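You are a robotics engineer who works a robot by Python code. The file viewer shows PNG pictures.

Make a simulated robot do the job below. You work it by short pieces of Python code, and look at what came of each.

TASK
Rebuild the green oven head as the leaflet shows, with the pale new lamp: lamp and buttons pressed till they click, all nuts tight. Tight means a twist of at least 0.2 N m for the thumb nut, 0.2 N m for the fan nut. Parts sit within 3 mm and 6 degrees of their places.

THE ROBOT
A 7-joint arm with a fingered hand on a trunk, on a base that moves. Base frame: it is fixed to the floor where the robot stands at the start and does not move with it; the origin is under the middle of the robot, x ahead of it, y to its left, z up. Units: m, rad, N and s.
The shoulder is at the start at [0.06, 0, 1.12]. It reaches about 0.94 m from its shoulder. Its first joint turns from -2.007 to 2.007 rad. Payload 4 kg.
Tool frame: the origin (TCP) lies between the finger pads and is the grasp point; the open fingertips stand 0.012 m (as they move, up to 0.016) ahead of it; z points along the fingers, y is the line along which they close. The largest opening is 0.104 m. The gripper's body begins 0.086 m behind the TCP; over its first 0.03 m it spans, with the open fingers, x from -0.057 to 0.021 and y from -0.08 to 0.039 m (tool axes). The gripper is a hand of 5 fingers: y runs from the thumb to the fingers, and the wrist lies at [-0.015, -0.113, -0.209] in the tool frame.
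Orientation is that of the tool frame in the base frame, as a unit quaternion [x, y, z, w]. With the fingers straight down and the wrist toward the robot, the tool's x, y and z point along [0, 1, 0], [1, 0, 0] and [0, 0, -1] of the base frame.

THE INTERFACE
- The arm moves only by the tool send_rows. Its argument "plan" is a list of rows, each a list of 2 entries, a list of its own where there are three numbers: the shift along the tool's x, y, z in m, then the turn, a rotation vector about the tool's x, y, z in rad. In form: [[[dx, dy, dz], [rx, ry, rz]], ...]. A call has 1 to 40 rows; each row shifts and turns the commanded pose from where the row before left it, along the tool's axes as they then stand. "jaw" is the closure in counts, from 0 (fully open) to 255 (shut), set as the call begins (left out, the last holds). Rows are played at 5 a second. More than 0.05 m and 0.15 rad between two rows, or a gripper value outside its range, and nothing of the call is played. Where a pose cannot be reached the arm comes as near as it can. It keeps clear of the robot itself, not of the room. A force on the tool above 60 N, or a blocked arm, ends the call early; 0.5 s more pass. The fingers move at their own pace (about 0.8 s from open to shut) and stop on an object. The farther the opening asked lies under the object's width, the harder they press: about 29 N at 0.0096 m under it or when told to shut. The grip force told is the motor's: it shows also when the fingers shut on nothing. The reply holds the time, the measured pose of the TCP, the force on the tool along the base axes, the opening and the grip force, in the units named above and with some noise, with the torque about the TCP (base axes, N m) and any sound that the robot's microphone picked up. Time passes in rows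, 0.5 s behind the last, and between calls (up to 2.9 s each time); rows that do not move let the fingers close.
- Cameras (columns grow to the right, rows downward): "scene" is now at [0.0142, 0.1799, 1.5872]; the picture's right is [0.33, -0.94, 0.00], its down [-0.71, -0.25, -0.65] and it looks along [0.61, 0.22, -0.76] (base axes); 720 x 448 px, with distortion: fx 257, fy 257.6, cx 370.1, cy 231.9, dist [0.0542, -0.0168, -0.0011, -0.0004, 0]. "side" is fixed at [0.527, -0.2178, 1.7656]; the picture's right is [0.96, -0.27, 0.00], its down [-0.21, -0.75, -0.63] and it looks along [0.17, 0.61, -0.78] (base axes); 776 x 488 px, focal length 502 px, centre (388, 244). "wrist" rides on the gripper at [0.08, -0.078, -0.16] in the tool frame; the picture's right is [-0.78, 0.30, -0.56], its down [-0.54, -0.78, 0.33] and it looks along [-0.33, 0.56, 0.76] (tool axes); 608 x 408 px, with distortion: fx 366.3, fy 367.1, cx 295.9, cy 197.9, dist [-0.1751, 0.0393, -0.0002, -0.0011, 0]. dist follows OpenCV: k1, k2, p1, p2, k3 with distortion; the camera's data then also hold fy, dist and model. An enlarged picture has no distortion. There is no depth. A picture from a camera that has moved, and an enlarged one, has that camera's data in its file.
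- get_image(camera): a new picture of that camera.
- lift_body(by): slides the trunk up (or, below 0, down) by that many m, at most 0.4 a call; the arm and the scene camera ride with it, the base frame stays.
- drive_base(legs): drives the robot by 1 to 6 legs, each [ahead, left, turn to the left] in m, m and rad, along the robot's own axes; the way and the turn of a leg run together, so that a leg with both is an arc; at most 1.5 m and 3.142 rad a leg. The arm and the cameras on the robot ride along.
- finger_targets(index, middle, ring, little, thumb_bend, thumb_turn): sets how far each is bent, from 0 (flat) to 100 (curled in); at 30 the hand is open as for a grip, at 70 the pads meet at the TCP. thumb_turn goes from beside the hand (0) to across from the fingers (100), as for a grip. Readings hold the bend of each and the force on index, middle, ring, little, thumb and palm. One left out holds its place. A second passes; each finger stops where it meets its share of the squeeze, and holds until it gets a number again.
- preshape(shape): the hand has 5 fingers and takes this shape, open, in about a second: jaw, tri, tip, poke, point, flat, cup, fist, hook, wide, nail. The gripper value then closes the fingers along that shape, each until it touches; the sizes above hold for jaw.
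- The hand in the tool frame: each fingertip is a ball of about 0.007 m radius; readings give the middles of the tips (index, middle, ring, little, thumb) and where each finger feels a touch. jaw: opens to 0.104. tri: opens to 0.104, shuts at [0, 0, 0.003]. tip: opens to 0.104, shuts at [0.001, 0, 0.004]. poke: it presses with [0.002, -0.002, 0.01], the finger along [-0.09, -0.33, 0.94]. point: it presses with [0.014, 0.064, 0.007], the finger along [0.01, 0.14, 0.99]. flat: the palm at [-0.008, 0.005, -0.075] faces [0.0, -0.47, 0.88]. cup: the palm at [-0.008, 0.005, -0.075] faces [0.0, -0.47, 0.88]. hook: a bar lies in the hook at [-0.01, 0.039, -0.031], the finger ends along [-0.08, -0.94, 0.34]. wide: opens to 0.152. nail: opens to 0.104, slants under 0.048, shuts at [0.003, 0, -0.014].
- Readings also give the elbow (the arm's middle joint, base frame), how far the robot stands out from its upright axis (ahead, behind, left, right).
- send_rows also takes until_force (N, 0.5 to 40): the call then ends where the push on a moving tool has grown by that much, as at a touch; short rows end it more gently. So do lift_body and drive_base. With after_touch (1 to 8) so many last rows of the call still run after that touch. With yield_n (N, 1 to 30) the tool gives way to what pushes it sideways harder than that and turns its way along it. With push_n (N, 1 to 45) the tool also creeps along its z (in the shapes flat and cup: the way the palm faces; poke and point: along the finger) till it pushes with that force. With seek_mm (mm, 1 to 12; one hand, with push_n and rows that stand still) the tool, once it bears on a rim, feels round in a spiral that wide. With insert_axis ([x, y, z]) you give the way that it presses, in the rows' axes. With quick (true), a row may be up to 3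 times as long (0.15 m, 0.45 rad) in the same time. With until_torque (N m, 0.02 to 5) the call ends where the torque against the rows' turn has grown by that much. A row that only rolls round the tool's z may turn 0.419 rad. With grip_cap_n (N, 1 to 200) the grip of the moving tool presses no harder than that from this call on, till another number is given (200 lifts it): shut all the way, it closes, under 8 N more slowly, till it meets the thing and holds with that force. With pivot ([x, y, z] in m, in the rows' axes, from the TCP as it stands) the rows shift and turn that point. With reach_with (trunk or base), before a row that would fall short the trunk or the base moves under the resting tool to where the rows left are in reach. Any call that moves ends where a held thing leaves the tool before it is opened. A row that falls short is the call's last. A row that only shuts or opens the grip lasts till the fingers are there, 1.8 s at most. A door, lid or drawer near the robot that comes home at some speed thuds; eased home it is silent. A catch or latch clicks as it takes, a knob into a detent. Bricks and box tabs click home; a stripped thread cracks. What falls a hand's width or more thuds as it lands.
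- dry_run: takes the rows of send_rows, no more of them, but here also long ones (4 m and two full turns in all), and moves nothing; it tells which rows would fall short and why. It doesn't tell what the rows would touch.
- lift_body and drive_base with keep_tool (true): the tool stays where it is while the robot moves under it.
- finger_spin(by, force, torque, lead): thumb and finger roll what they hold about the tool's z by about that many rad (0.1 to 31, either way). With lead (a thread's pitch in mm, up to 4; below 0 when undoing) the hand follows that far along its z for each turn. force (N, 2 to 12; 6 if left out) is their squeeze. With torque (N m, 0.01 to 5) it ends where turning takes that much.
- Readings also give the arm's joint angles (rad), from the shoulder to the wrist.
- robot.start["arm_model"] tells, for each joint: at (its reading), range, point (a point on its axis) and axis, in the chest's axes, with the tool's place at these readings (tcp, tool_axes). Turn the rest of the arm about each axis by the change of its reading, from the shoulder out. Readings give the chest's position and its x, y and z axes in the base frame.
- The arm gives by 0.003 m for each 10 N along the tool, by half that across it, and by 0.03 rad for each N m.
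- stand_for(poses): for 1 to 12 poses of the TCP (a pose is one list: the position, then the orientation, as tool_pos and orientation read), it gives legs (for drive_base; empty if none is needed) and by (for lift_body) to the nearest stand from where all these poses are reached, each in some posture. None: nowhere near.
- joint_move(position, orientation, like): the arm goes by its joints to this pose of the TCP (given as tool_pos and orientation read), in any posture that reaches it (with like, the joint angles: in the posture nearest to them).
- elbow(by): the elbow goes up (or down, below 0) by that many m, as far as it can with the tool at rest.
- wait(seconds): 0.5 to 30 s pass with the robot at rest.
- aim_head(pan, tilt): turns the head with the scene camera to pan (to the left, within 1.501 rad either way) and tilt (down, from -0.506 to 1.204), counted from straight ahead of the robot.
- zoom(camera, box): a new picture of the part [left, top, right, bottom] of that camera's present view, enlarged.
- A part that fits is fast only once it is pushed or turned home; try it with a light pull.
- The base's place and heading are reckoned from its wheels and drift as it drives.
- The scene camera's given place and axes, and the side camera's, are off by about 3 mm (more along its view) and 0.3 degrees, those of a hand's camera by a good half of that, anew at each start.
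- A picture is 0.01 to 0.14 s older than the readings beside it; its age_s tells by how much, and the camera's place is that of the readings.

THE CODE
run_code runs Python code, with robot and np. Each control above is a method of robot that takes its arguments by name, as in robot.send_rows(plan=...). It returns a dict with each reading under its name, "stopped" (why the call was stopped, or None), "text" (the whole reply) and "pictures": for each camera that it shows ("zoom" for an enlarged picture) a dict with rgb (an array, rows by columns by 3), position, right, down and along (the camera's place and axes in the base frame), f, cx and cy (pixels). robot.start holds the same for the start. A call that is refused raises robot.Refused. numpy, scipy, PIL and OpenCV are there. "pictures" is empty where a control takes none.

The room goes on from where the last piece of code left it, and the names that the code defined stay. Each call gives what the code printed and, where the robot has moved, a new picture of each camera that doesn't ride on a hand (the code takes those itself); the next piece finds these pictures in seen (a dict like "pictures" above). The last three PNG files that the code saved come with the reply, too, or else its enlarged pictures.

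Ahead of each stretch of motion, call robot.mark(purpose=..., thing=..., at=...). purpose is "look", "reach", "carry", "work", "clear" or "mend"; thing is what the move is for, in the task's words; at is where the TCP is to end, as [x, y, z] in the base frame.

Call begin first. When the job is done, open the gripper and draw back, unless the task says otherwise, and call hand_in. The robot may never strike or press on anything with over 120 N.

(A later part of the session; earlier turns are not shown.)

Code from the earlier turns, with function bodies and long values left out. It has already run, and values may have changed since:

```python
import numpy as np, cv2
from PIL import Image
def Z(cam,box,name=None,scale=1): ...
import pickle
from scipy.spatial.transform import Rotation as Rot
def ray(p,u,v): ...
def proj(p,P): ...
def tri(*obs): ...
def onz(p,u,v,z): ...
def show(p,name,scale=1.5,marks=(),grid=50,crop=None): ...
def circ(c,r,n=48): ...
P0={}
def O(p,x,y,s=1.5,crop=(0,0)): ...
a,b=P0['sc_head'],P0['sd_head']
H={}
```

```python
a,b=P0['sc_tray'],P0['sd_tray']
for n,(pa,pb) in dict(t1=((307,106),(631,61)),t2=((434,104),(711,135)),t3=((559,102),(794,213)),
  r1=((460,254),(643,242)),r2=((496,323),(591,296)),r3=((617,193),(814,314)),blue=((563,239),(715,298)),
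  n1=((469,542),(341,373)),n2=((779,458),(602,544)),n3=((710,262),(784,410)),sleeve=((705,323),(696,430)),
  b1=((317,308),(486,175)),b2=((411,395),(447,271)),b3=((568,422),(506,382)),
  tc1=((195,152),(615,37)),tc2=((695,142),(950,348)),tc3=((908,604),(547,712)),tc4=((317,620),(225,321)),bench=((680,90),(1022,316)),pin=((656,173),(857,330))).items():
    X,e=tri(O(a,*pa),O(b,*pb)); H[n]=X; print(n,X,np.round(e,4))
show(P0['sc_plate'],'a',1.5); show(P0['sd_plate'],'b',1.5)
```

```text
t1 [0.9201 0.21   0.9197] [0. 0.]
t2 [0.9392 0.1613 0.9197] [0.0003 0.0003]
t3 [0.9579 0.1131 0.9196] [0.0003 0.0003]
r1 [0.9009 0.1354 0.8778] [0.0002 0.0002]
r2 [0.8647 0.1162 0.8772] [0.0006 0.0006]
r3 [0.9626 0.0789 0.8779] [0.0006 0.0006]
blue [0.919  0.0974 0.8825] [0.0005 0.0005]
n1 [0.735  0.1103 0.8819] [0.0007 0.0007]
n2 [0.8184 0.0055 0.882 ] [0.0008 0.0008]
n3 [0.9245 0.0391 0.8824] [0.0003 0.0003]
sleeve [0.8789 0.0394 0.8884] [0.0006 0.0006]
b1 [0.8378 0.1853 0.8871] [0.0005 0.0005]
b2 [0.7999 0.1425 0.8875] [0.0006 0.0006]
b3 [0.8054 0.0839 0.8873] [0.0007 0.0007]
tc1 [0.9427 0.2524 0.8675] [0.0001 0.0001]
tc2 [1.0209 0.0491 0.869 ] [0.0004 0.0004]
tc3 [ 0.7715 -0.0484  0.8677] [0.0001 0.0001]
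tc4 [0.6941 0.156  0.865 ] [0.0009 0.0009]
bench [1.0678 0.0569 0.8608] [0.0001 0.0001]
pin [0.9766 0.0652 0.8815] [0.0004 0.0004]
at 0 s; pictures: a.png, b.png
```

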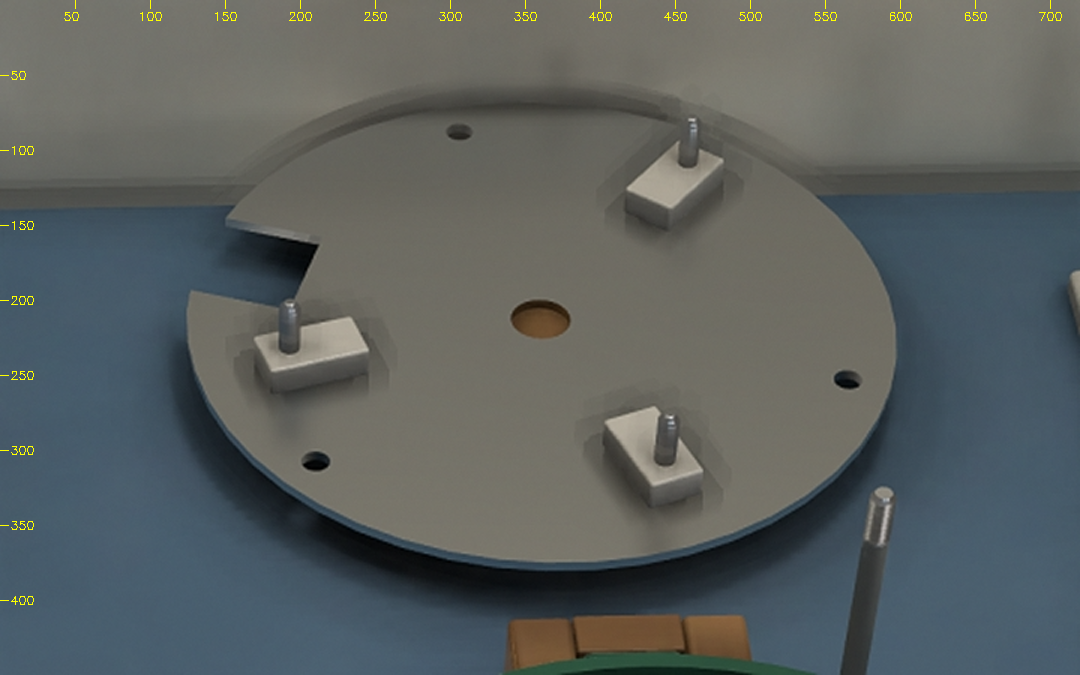

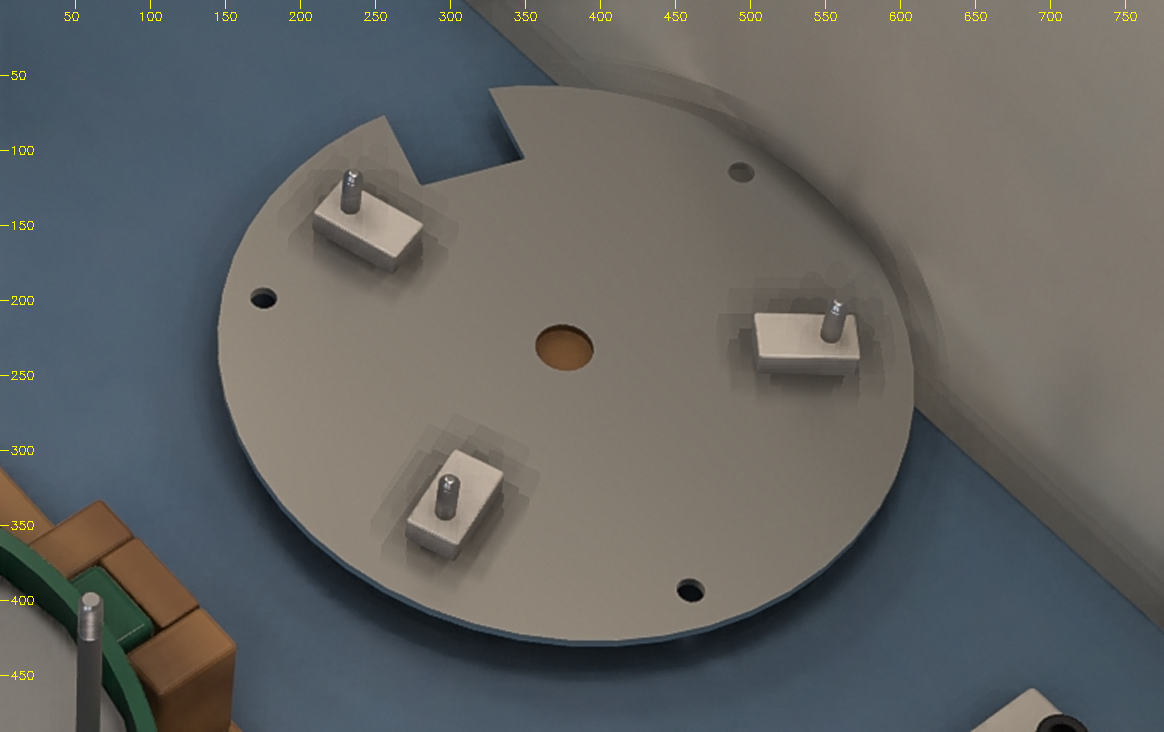

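```python
show(P0['sc_lamp'],'a',1.5); show(P0['sd_lamp'],'b',1.5)
```

```text
at 0 s; pictures: a.png, b.png
```

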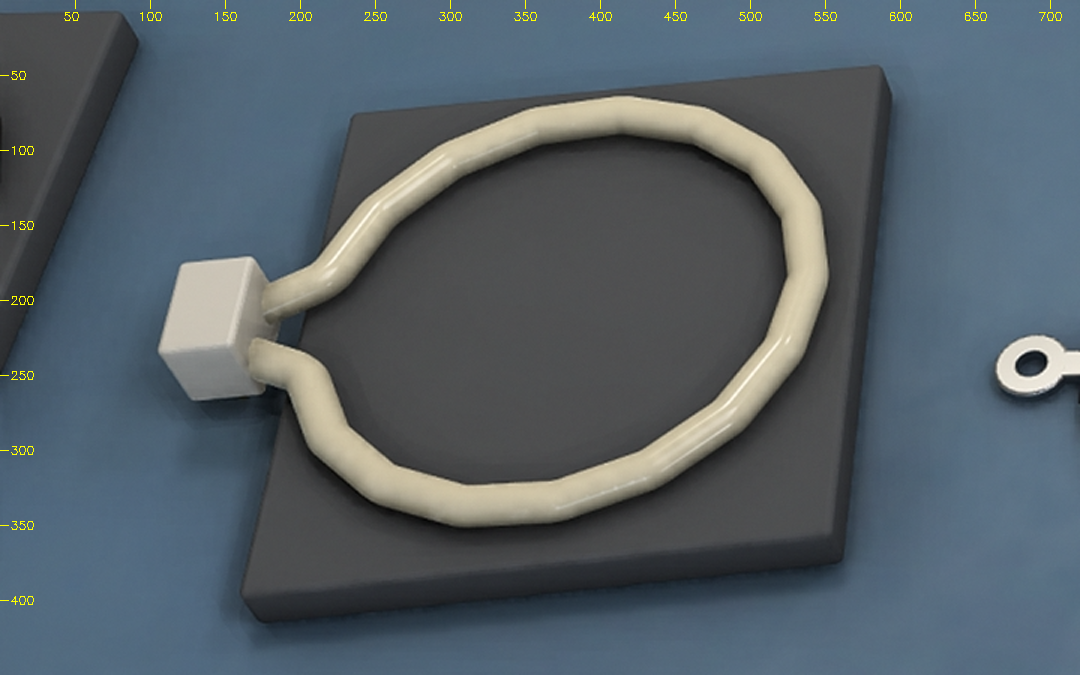

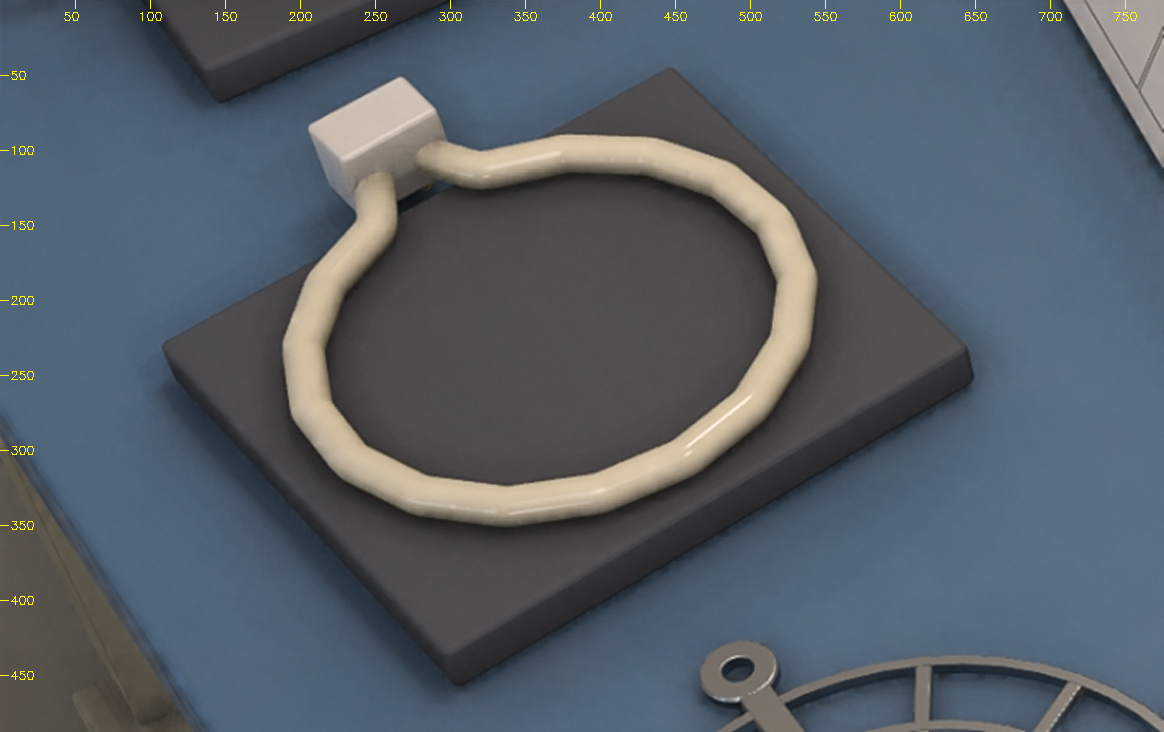

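```python
show(P0['sc_guard'],'a',1.5); show(P0['sd_guard'],'b',1.5)
```

```text
at 0 s; pictures: a.png, b.png
```

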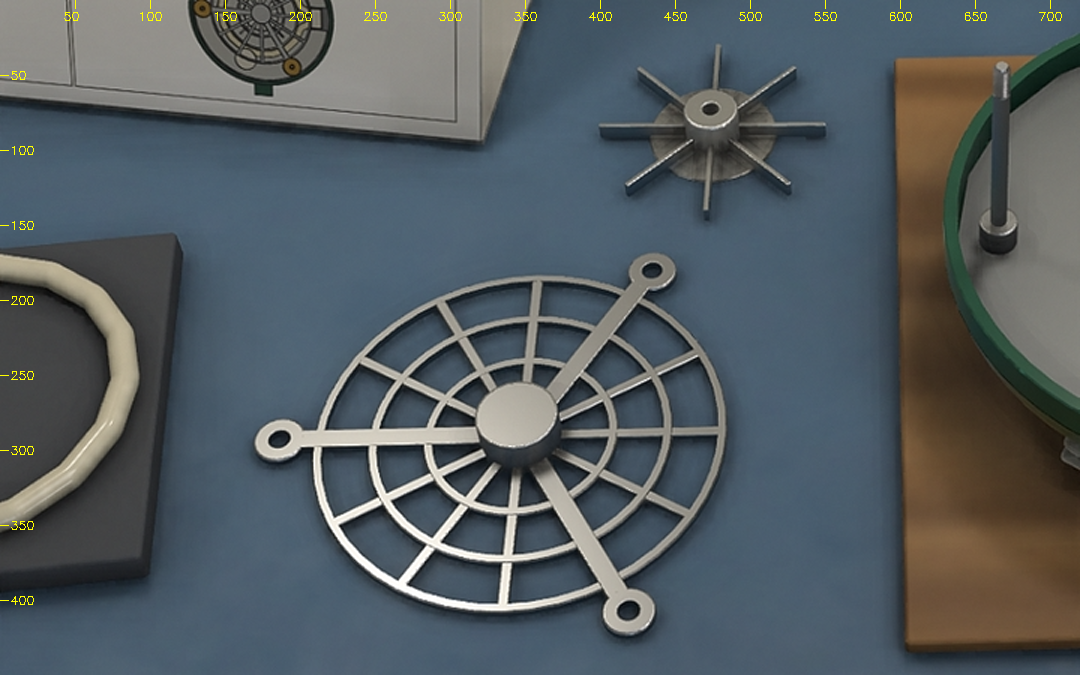

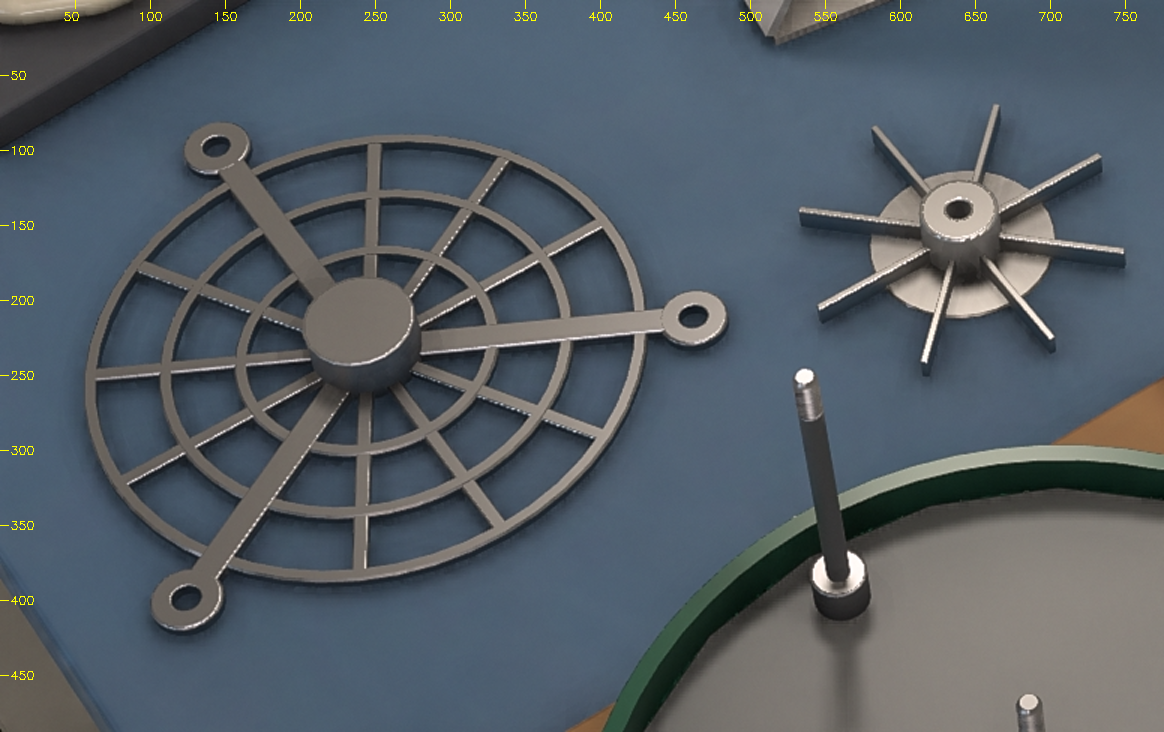

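```python
show(P0['sc_fan'],'a',1.5); show(P0['sd_fan'],'b',1.5)
```

```text
at 0 s; pictures: a.png, b.png
```

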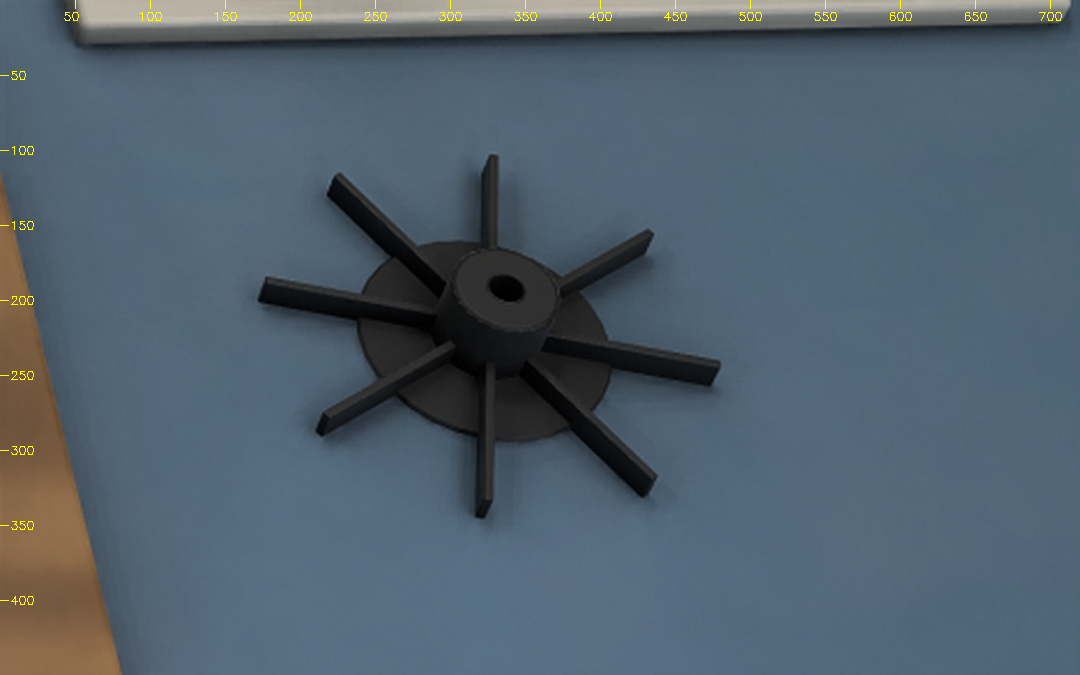

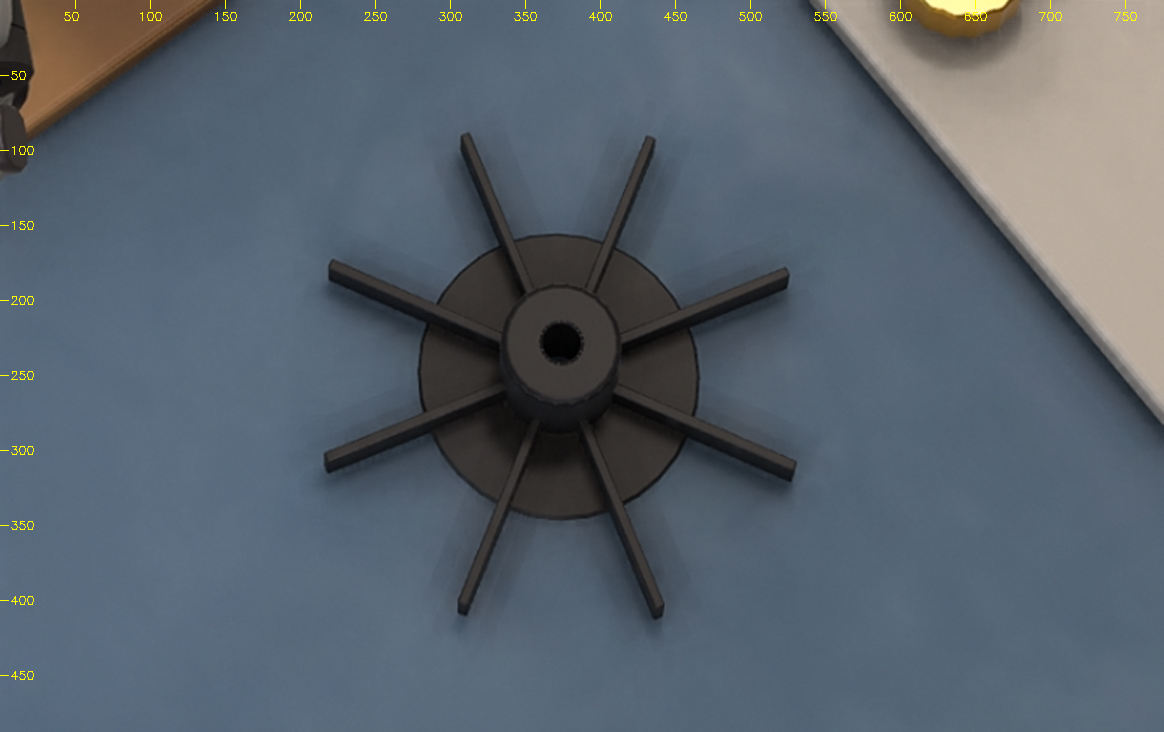

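```python
def T2(ka,kb,d):
    a,b=P0[ka],P0[kb]
    for n,(pa,pb) in d.items():
        X,e=tri(O(a,*pa),O(b,*pb)); H[n]=X; print(n,X,np.round(e,4))
T2('sc_plate','sd_plate',dict(pc=((540.5,319),(564.5,347)),ph1=((315.5,461),(263.5,298)),ph2=((847.5,379.5),(690.5,590)),ph3=((459,131.5),(741,172)),
   pn1=((191,291),(385,115)),pn2=((226,219),(489,89)),pn3=((319,238),(524,159)),
   pp1=((290,303),(352,174)),pp2=((670,417),(450,479)),pp3=((693,121),(839,304)),pp1b=((289,348),(351,208)),
   sad1a=((350,317),(423,225)),sad1b=((369,349),(394,257)),sad1c=((272,368),(313,212))))
T2('sc_lamp','sd_lamp',dict(l1=((181,263),(401,77)),l2=((251,257),(434,107)),l3=((232,344),(341,158)),l4=((159,351),(309,126)),
   pad1=((354,114),(671,68)),pad2=((880,66),(966,346)),pad3=((833,533),(451,655)),pad4=((241,593),(163,346))))
T2('sc_guard','sd_guard',dict(g1=((279,439),(217,146)),g2=((652,269),(694,316)),g3=((628,609),(186,597)),gc=((516,414),(359,320)),sf=((710,108),(958,208)),sfb=((825,124),(1053,343))))
T2('sc_fan','sd_fan',dict(bf=((506,288),(561.5,342.5)),bfb=((720,364),(659,605)),bfb2=((266,281),(465,137))))
def diam(k,pa,pb,z): return np.linalg.norm(onz(*O(P0[k],*pa),z)-onz(*O(P0[k],*pb),z))
print('bf hub',diam('sd_fan',(503,343),(620,343),H['bf'][2]),'hole',diam('sd_fan',(541,343),(582,343),H['bf'][2]),'disc',diam('sd_fan',(419,375),(699,375),0.862))
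print('sf hub',diam('sd_guard',(920,210),(998,210),H['sf'][2]),'guard hub',diam('sd_guard',(303,320),(414,320),H['gc'][2]),'guard hole',diam('sd_guard',(679,316),(709,316),H['g2'][2]))
print('plate',diam('sd_plate',(218,340),(914,385),H['pc'][2]),'ph',diam('sd_plate',(677,590),(705,590),H['pc'][2]),'pc',diam('sd_plate',(535,347),(594,347),H['pc'][2]))
print('post',diam('sd_head',(818,240),(836,240),0.99),'shaft',diam('sd_head',(552,300),(571,300),0.97), 'boss',diam('sd_head',(806,343),(845,343),0.92))
print('red',diam('sd_tray',(571,297),(609,297),0.877),'nut',diam('sd_tray',(313,373),(370,373),0.882),'blue',diam('sd_tray',(686,299),(742,299),0.882),'button',diam('sd_tray',(414,272),(481,272),0.887),'tube',diam('sd_tray',(697,135),(724,135),0.92),'sleeve',diam('sd_tray',(681,430),(711,430),0.888))
for k in ['ph1','ph2','ph3','pp1','pp2','pp3','pn1','pn2','pn3']:
    d=H[k]-H['pc']; print(k,np.hypot(*d[:2]).round(4),np.degrees(np.arctan2(d[1],d[0])).round(1),d[2].round(4))
for k in ['postL','postF','postN','h1','h2']:
    d=H[k]-H['shaft']; print(k,np.hypot(*d[:2]).round(4),np.degrees(np.arctan2(d[1],d[0])).round(1),d[2].round(4))
for k in ['g1','g2','g3']:
    d=H[k]-H['gc']; print(k,np.hypot(*d[:2]).round(4),np.degrees(np.arctan2(d[1],d[0])).round(1),d[2].round(4))
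```

```text
pc [0.8574 0.3887 0.8785] [0. 0.]
ph1 [0.7796 0.4295 0.878 ] [0.0001 0.0001]
ph2 [0.861  0.3006 0.8786] [0.0001 0.0001]
ph3 [0.9312 0.436  0.8791] [0.0003 0.0003]
pn1 [0.8365 0.4864 0.8779] [0.0001 0.0001]
pn2 [0.8703 0.4878 0.8781] [0.0002 0.0002]
pn3 [0.8712 0.4594 0.8777] [0.0005 0.0005]
pp1 [0.8112 0.4479 0.9032] [0.0003 0.0003]
pp2 [0.8022 0.3379 0.9023] [0.0004 0.0004]
pp3 [0.9285 0.3656 0.9026] [0.0001 0.0001]
pp1b [0.8122 0.4484 0.8865] [0.0002 0.0002]
sad1a [0.8305 0.4367 0.8866] [0.0003 0.0003]
sad1b [0.8181 0.427  0.8875] [0.0003 0.0003]
sad1c [0.8007 0.4493 0.8879] [0.0005 0.0005]
l1 [0.36   0.7908 0.8878] [0.0003 0.0003]
l2 [0.3675 0.7757 0.8883] [0.0002 0.0002]
l3 [0.3436 0.7627 0.8886] [0.0003 0.0003]
l4 [0.3361 0.7787 0.8875] [0.0001 0.0001]
pad1 [0.4255 0.7958 0.8697] [0.0004 0.0004]
pad2 [0.4872 0.6733 0.8699] [0. 0.]
pad3 [0.3553 0.6062 0.8682] [0.0004 0.0004]
pad4 [0.2927 0.7293 0.8685] [0.0002 0.0002]
g1 [0.4201 0.5908 0.8601] [0.0002 0.0002]
g2 [0.5392 0.4941 0.8616] [0. 0.]
g3 [0.3966 0.4391 0.8609] [0.0004 0.0004]
gc [0.452  0.508  0.8726] [0.0003 0.0003]
sf [0.6152 0.5014 0.8744] [0.0001 0.0001]
sfb [0.6313 0.4578 0.8637] [0.0006 0.0006]
bf [0.641  0.0612 0.8764] [0.001 0.001]
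bfb [0.6454 0.0158 0.8655] [0.0012 0.0012]
bfb2 [0.6364 0.1066 0.8645] [0.0008 0.0008]
bf hub 0.021156726157852867 hole 0.007413895491213423 disc 0.05124161518752039
sf hub 0.021372476384738107 guard hub 0.02984005360867806 guard hole 0.008170944887237483
plate 0.19901112573686514 ph 0.007680755517170798 pc 0.01698796977674839
post 0.005854098779441285 shaft 0.0062398437567325 boss 0.013462609125730591
red 0.01819221531710858 nut 0.026452941488261102 blue 0.026640657202283258 button 0.031985979551318995 tube 0.013015656589246085 sleeve 0.013572280476476538
ph1 0.0879 152.4 -0.0005
ph2 0.0881 -87.7 0.0001
ph3 0.0877 32.6 0.0007
pp1 0.0751 127.9 0.0247
pp2 0.075 -137.4 0.0238
pp3 0.0748 -18.0 0.0241
pn1 0.0999 102.1 -0.0005
pn2 0.1 82.6 -0.0004
pn3 0.072 78.9 -0.0007
postL 0.088 111.3 0.0261
postF 0.0877 -9.0 0.0267
postN 0.0879 -128.7 0.0254
h1 0.0811 -63.8 -0.0359
h2 0.0813 -73.7 -0.036
g1 0.0888 111.1 -0.0125
g2 0.0883 -9.0 -0.0111
g3 0.0884 -128.8 -0.0117
at 0 s; pictures: none, as the robot has not moved
```

```python
sc=robot.start['pictures']['scene']; sd=robot.start['pictures']['side']; wr=robot.start['pictures']['wrist']
show(sc,'a',1.7); show(sd,'b',1.6); show(wr,'c',1.6)
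th=np.radians(21.2); Rb=np.array([[np.cos(th),np.sin(th),0],[-np.sin(th),np.cos(th),0],[0,0,1]])
for n,(u,v,z) in dict(bfl=(134,289,.86),bfr=(522,279,.86),bbl=(201,181,.86),cnt=(303,336,.9),cnt2=(290,447,.9),cnt3=(50,346,.9)).items():
    X=onz(sc,u,v,z); print(n,X,Rb@X)
```

```text
bfl [0.1458 0.9885 0.86  ] [0.4934 0.8689 0.86  ]
bfr [ 0.5786 -0.1322  0.86  ] [ 0.4916 -0.3325  0.86  ]
bbl [0.6301 1.1825 0.86  ] [1.0151 0.8746 0.86  ]
cnt [0.177  0.4221 0.9   ] [0.3177 0.3295 0.9   ]
cnt2 [-0.0218  0.338   0.9   ] [0.1019 0.3231 0.9   ]
cnt3 [-0.0453  0.9973  0.9   ] [0.3184 0.9462 0.9   ]
at 0 s; pictures: a.png, b.png, c.png
```

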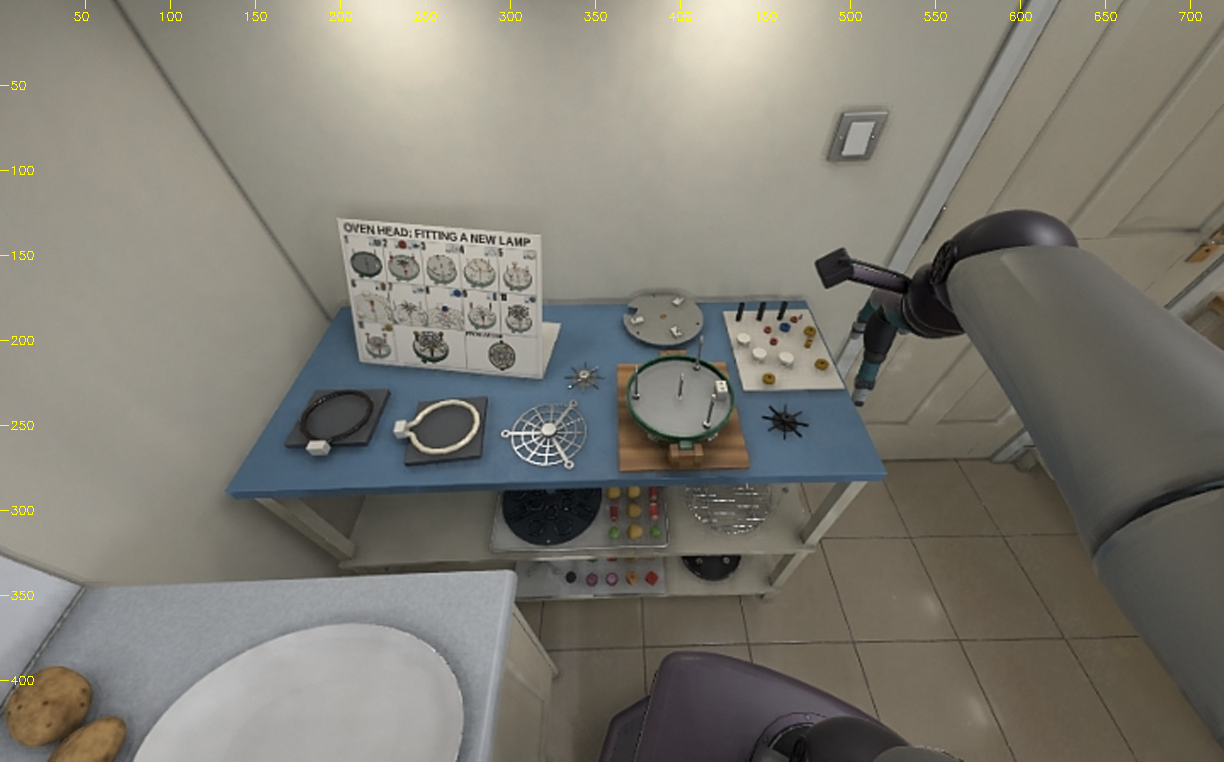

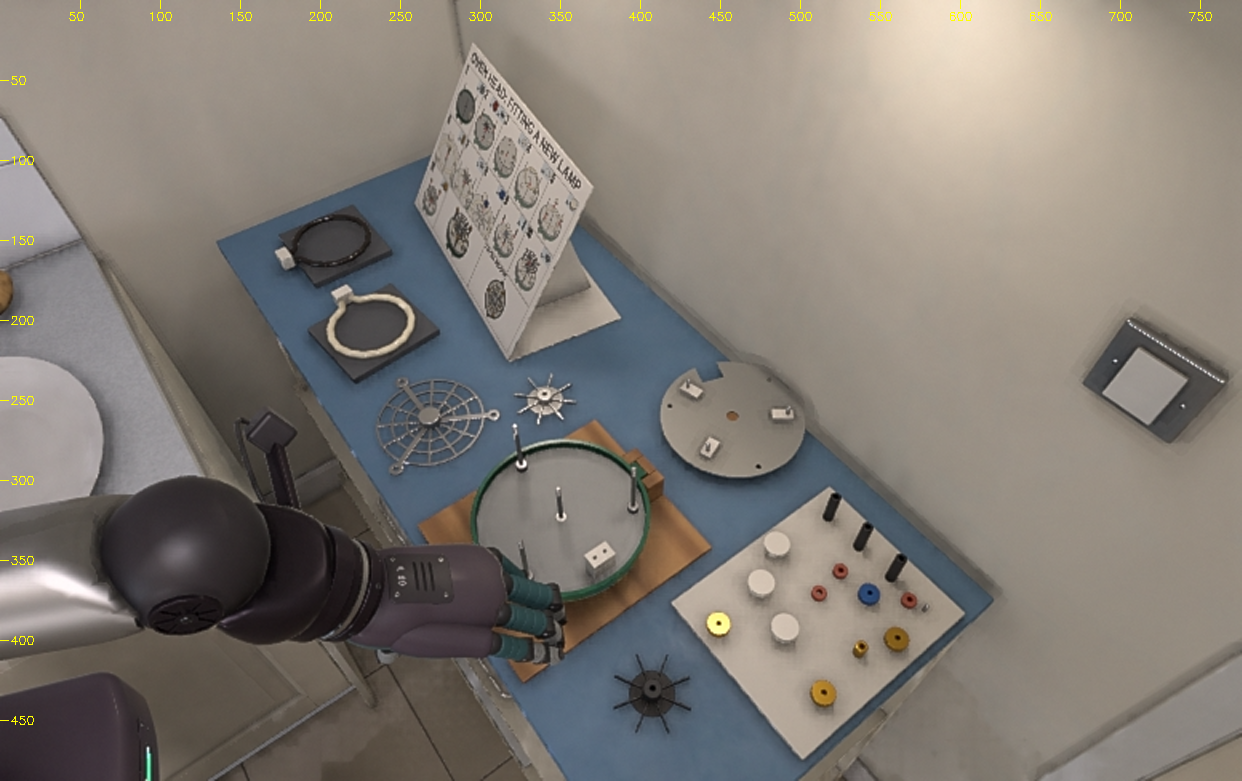

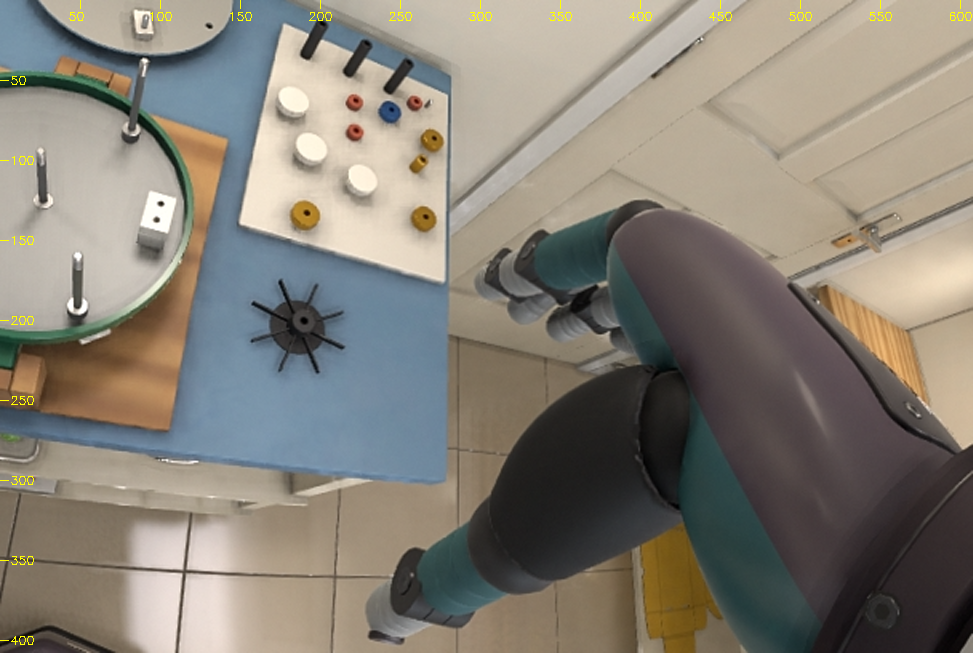

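```python
AM=robot.start['arm_model']
q0=np.array(AM['at']); PT=np.array(AM['point']); AX=np.array(AM['axis']); AX/=np.linalg.norm(AX,axis=1)[:,None]; RNG=np.array(AM['range'])
tcp0=np.array(AM['tcp']); R0=np.array(AM['tool_axes']).T
def fk(q,full=False):
    R=np.eye(3); t=np.zeros(3); pts=[]; axs=[]
    for i in range(7):
        pts.append(R@PT[i]+t); axs.append(R@AX[i])
        Ri=Rot.from_rotvec(AX[i]*(q[i]-q0[i])).as_matrix()
        t=t+R@(PT[i]-Ri@PT[i]); R=R@Ri
    if full: return R@tcp0+t,R@R0,np.array(pts),np.array(axs)
    return R@tcp0+t,R@R0
def Rpsi(psi):
    a=np.radians(psi); y=np.array([np.cos(a),np.sin(a),0]); z=np.array([0,0,-1.]); return np.stack([np.cross(y,z),y,z],1)
def ik(p,R,q,it=60):
    q=q.copy()
    for _ in range(it):
        pp,RR,pts,axs=fk(q,True)
        e=np.r_[p-pp,0.3*Rot.from_matrix(R@RR.T).as_rotvec()]
        if np.linalg.norm(e)<2e-4: break
        J=np.vstack([np.cross(axs,pp-pts).T,0.3*axs.T])
        free=np.ones(7)
        for k in range(3):
            Jf=J*free
            dq=Jf.T@np.linalg.solve(Jf@Jf.T+1e-4*np.eye(6),e)
            bad=((q<=RNG[:,0]+1e-6)&(dq<0))|((q>=RNG[:,1]-1e-6)&(dq>0))
            if not bad.any(): break
            free[bad]=0
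        dq*=min(1,0.3/np.abs(dq).max())
        q=np.clip(q+dq,RNG[:,0],RNG[:,1])
    return q,np.linalg.norm(e)
def tochest(p,R,base):  # base=(x,y,heading,chest z)
    Rz=Rot.from_euler('z',base[2]).as_matrix()
    return Rz.T@(np.array(p)-[base[0],base[1],base[3]]),Rz.T@R
def psirange(p,base,c=0):
    out=[]
    pc,Rc=tochest(p,Rpsi(c),base); qc,e=ik(pc,Rc,q0,200)
    if e>1e-3: return None
    for s in(-1,1):
        q=qc.copy(); a=c
        while abs(a-c)<200:
            q2,e=ik(*tochest(p,Rpsi(a+s*5),base),q)
            if e>1e-3 or np.abs(q2-q).max()>0.6: break
            q=q2;a+=s*5
        out.append(a)
    return out
print(R0, Rpsi(0))
for xb,yb in[(0.17,0.0),(0.19,0.02)]:
  for cz in (1.12,1.0):
    b=Rb.T@[xb,yb,0]; base=(b[0],b[1],th,cz)
    print(base)
    for n,p,c in[('head',[.59,.2765,.94],20),('sock',[.62,.2,.955],20),('sockhi',[.62,.2,1.05],20),('r3',H['r3'],0),('t3',H['t3'],0),('pp1',H['pp1'],20),('pp2',H['pp2'],20),('pp3',H['pp3'],20),('lamp',[.352,.777,.88],80)]:
        print('  ',n,psirange(np.array(p),base,c))
a=Z('wrist',[0,340,140,408],'a'); a=Z('scene',[300,330,480,448],'b'); a=Z('side',[0,330,260,488],'c')
```

```text
[[ 0.      1.      0.0006]
 [ 1.      0.      0.0007]
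 [ 0.0007  0.0006 -1.    ]] [[-0.  1.  0.]
 [ 1.  0.  0.]
 [ 0.  0. -1.]]
(np.float64(0.15849504620663707), np.float64(0.061476176913955696), np.float64(0.3700098014227979), 1.12)
   head [-180, 220]
   sock [-180, 220]
   sockhi [-180, 220]
   r3 [-65, 50]
   t3 [-65, 55]
   pp1 [-60, 105]
   pp2 [-100, 130]
   pp3 [-35, 60]
   lamp [-10, 150]
(np.float64(0.15849504620663707), np.float64(0.061476176913955696), np.float64(0.3700098014227979), 1.0)
   head [-170, 220]
   sock [-180, 220]
   sockhi [-130, 165]
   r3 [-65, 50]
   t3 [-60, 50]
   pp1 [-55, 105]
   pp2 [-90, 125]
   pp3 [-30, 55]
   lamp [-5, 150]
(np.float64(0.16990903082930547), np.float64(0.08735514433990778), np.float64(0.3700098014227979), 1.12)
   head [-180, 220]
   sock [-180, 220]
   sockhi [-180, 220]
   r3 [-75, 55]
   t3 [-75, 60]
   pp1 [-70, 115]
   pp2 [-115, 140]
   pp3 [-45, 70]
   lamp [-20, 165]
(np.float64(0.16990903082930547), np.float64(0.08735514433990778), np.float64(0.3700098014227979), 1.0)
   head [-180, 220]
   sock [-180, 220]
   sockhi [-140, 165]
   r3 [-70, 50]
   t3 [-70, 55]
   pp1 [-70, 115]
   pp2 [-105, 135]
   pp3 [-40, 65]
   lamp [-20, 160]
at 0 s; pictures: a.png, b.png, c.png
```

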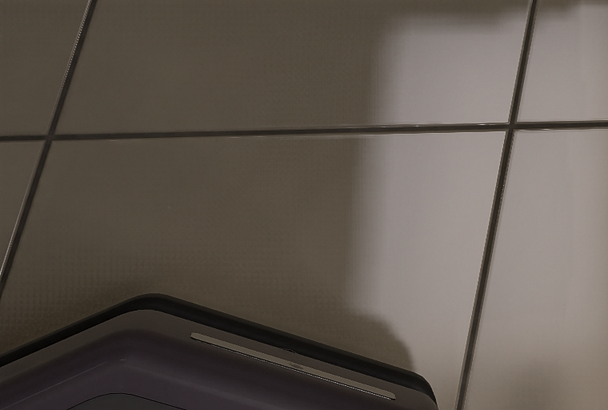

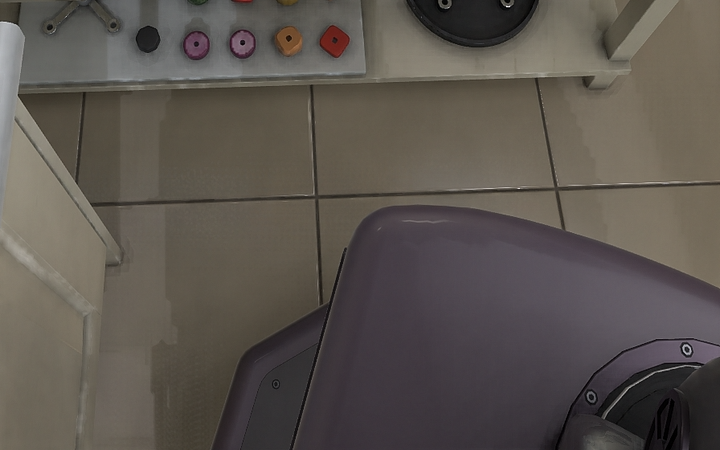

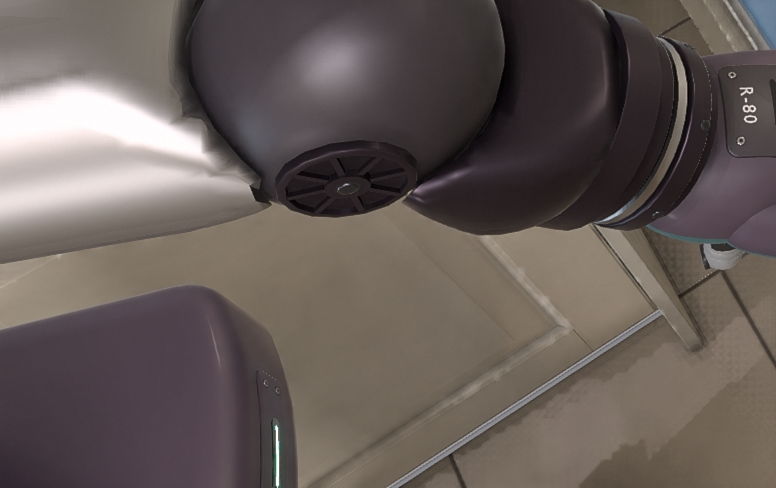

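```python
X,e=tri((sc,48,345),(sd,51,151)); print(X,Rb@X,e)
a=Z('scene',[300,330,480,448]); b=Z('side',[0,330,260,488])
X,e=tri((a,120,262),(b,697,349)); print(X,Rb@X,e)
for n in ['shaft','postF']:
    u,v=proj(sd,H[n]); p=Z('side',[u-16,v-6,u+16,v+14]); show(p,n,1.2,grid=0)
u,v=proj(wr,H['shaft']);print(u,v)
p=Z('scene',[365,235,435,280]); show(p,'c',1.5)
```

```text
[-0.0454  0.9946  0.9045] [0.3173 0.9437 0.9045] [0.002948872465366725, 0.002948872465366797]
[ 0.163   0.4647 -0.0115] [ 0.32    0.3743 -0.0115] [0.002365176109427509, 0.0023651761094276346]
29.65628465372822 95.56872551604825
at 0 s; pictures: shaft.png, postF.png, c.png
```

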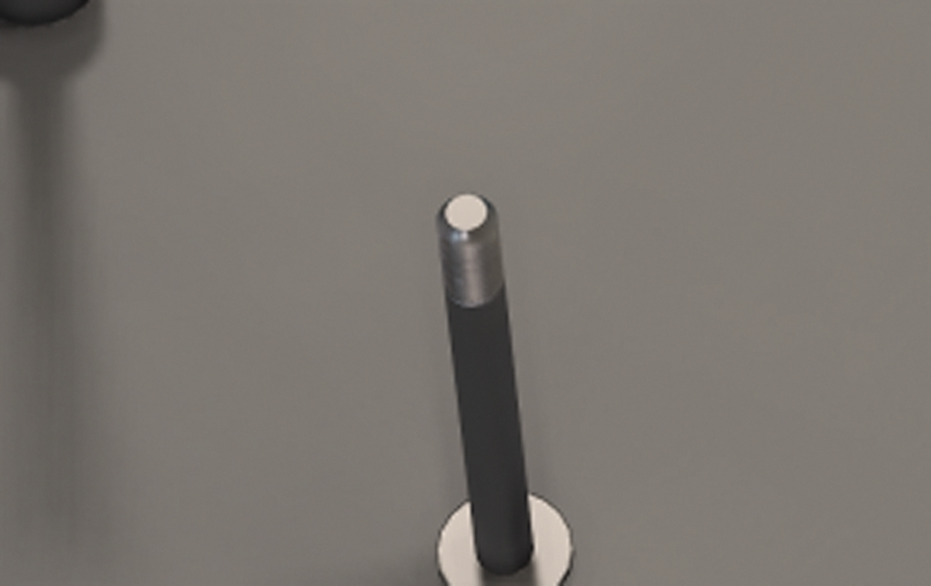

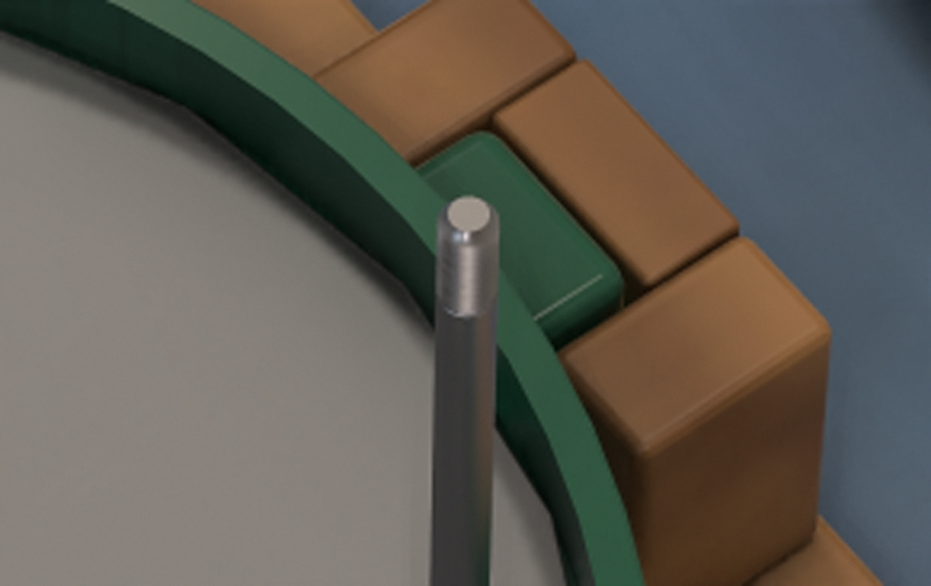

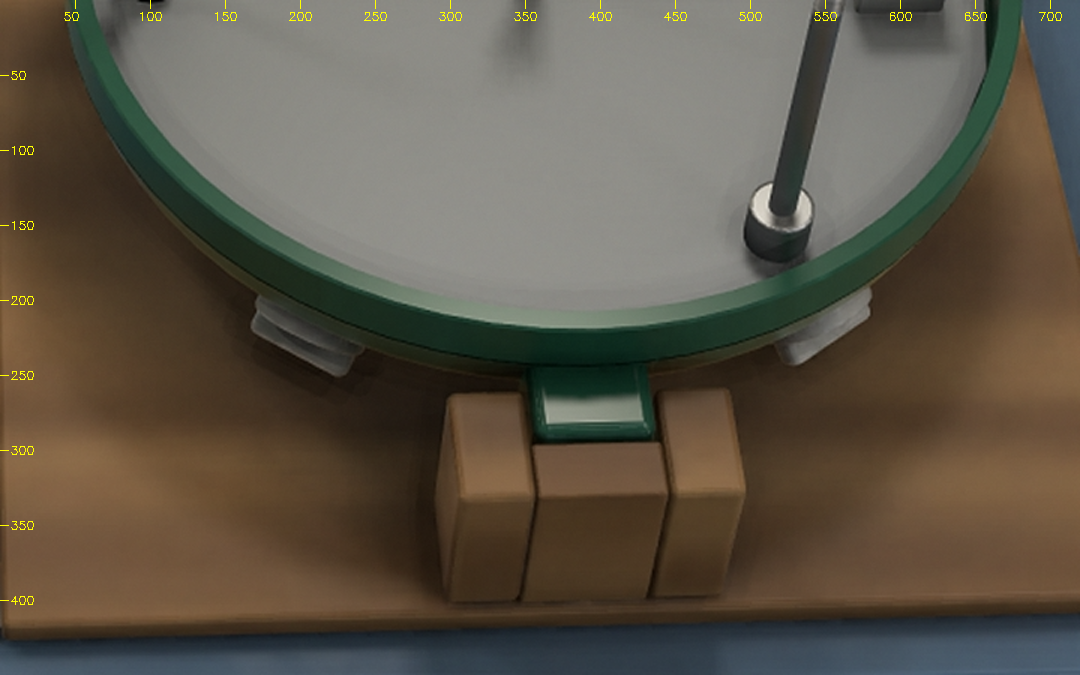

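```python
def rd(r,keys=('time','tool_pos','orientation','ft_force','wrist_torque','grip_width','finger_force')):
    global last
    last=r
    print(r['text'])
tgt=Rb.T@[0.175,0.0,0]; b0=robot.start['robot x, y, heading']; dth=th-b0[2]
d=tgt[:2]-b0[:2]
V=np.array([[np.sin(dth)/dth,-(1-np.cos(dth))/dth],[(1-np.cos(dth))/dth,np.sin(dth)/dth]])
al=np.linalg.solve(V,d); print(al,dth)
robot.mark(purpose='reach',thing='red spacer',at=[0.865,0.116,0.875])
r=robot.drive_base(legs=[[float(al[0]),float(al[1]),float(dth)]]); rd(r)
```

```text
[0.1765 0.0335] 0.3680098014227979
time: 1.9
tool_pos: [0.6023, 0.2663, 1.193]
orientation: [0.57, 0.822, -0.002, -0.001]
ft_force: [0.0, -0.4, -0.2]
wrist_torque: [-0.02, -0.02, -0.01]
grip_width: 0.1033
finger_force: 0.1
shape: jaw
bend: [30.0, 30.0, 30.0, 30.0, 30.0, 97.0]
finger forces: [0.0, 0.1, 0.0, 0.0, 0.1, 0.0]
fingertips: [[0.0069, 0.0585, 0.0029], [-0.0108, 0.0587, 0.0037], [-0.0278, 0.0588, -0.0007], [-0.0421, 0.0574, -0.0192], [-0.0003, -0.0585, 0.0023]]
joint angles: [0.099, -0.11, 0.157, 1.866, -0.031, 0.742, 0.077]
elbow: [0.1849, 0.0756, 1.4695]
trunk travel left (down, up): [-0.7, 0.29]
robot x, y, heading: [0.1648, 0.0651, 0.355]
stands out: [0.555, 0.276, 0.276, 0.276]
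chest position: [0.1675, 0.0638, 1.1194]
chest axes: [[0.9369, 0.3497, -0.0009], [-0.3497, 0.9369, -0.0008], [0.0006, 0.001, 1.0]]
head pan, tilt: [0.342, 0.86]
at 2 s; pictures: scene, side
```

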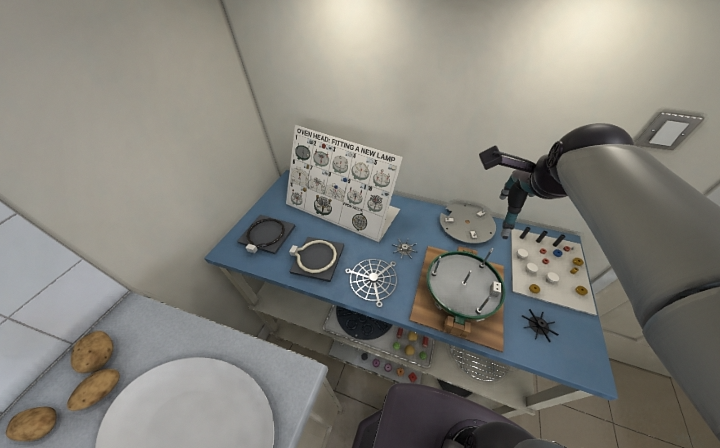

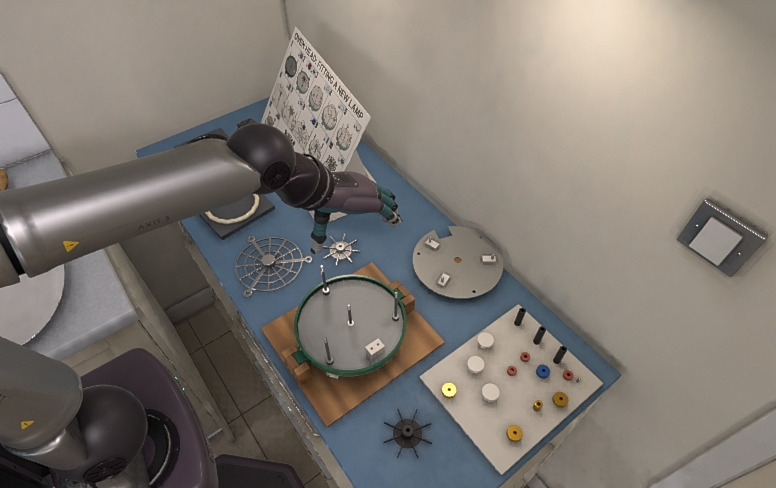

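```python
r=robot.preshape(shape='tip'); rd(r)
def G(cam):
    global last
    r=robot.get_image(camera=cam); last=r
    p=r['pictures'][cam]; p['tool_pos']=np.array(r['tool_pos']); p['quat']=np.array(r['orientation']); return p
for i in range(3):
    w=G('wrist'); print(w['position'],w['right'],w['along'],w['tool_pos'],w['quat'],last['time'],last['joint angles'])
for i in range(3):
    s=G('scene'); print(s['position'],s['right'],s['along'],last['chest position'])
s=G('side'); print(s['position'],s['right'],s['along'])
show(w,'a',1.8); p=Z('side',[290,150,430,260],'b',1.3); p=Z('scene',[465,130,585,250],'c',1.3)
```

```text
time: 2.8
tool_pos: [0.6022, 0.2662, 1.1932]
orientation: [0.57, 0.822, -0.002, -0.001]
ft_force: [-0.1, -0.3, 0.4]
wrist_torque: [-0.01, -0.02, -0.03]
grip_width: 0.0976
finger_force: 0.1
shape: tip
bend: [31.0, 92.0, 92.0, 92.0, 30.0, 97.0]
finger forces: [0.0, 0.0, 0.0, 0.1, 0.0, 0.0]
fingertips: [[0.0, 0.0589, 0.0021], [-0.0087, -0.0045, -0.0446], [-0.0246, -0.0073, -0.0489], [-0.037, -0.0089, -0.0561], [-0.0003, -0.0585, 0.0023]]
joint angles: [0.099, -0.112, 0.157, 1.868, -0.031, 0.74, 0.079]
elbow: [0.1849, 0.0756, 1.4695]
trunk travel left (down, up): [-0.7, 0.29]
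robot x, y, heading: [0.1652, 0.0652, 0.355]
stands out: [0.546, 0.276, 0.276, 0.276]
chest position: [0.1676, 0.0638, 1.1194]
chest axes: [[0.9368, 0.3498, -0.0006], [-0.3498, 0.9368, -0.0007], [0.0003, 0.0009, 1.0]]
head pan, tilt: [0.342, 0.86]
Traceback (most recent call last):
  File "code17", line 8, in <module>
    w=G('wrist'); print(w['position'],w['right'],w['along'],w['tool_pos'],w['quat'],last['time'],last['joint angles'])
  File "code17", line 6, in G
    p=r['pictures'][cam]; p['tool_pos']=np.array(r['tool_pos']); p['quat']=np.array(r['orientation']); return p
                                                 ~^^^^^^^^^^^^
KeyError: 'tool_pos'
at 3 s; pictures: scene, side
```

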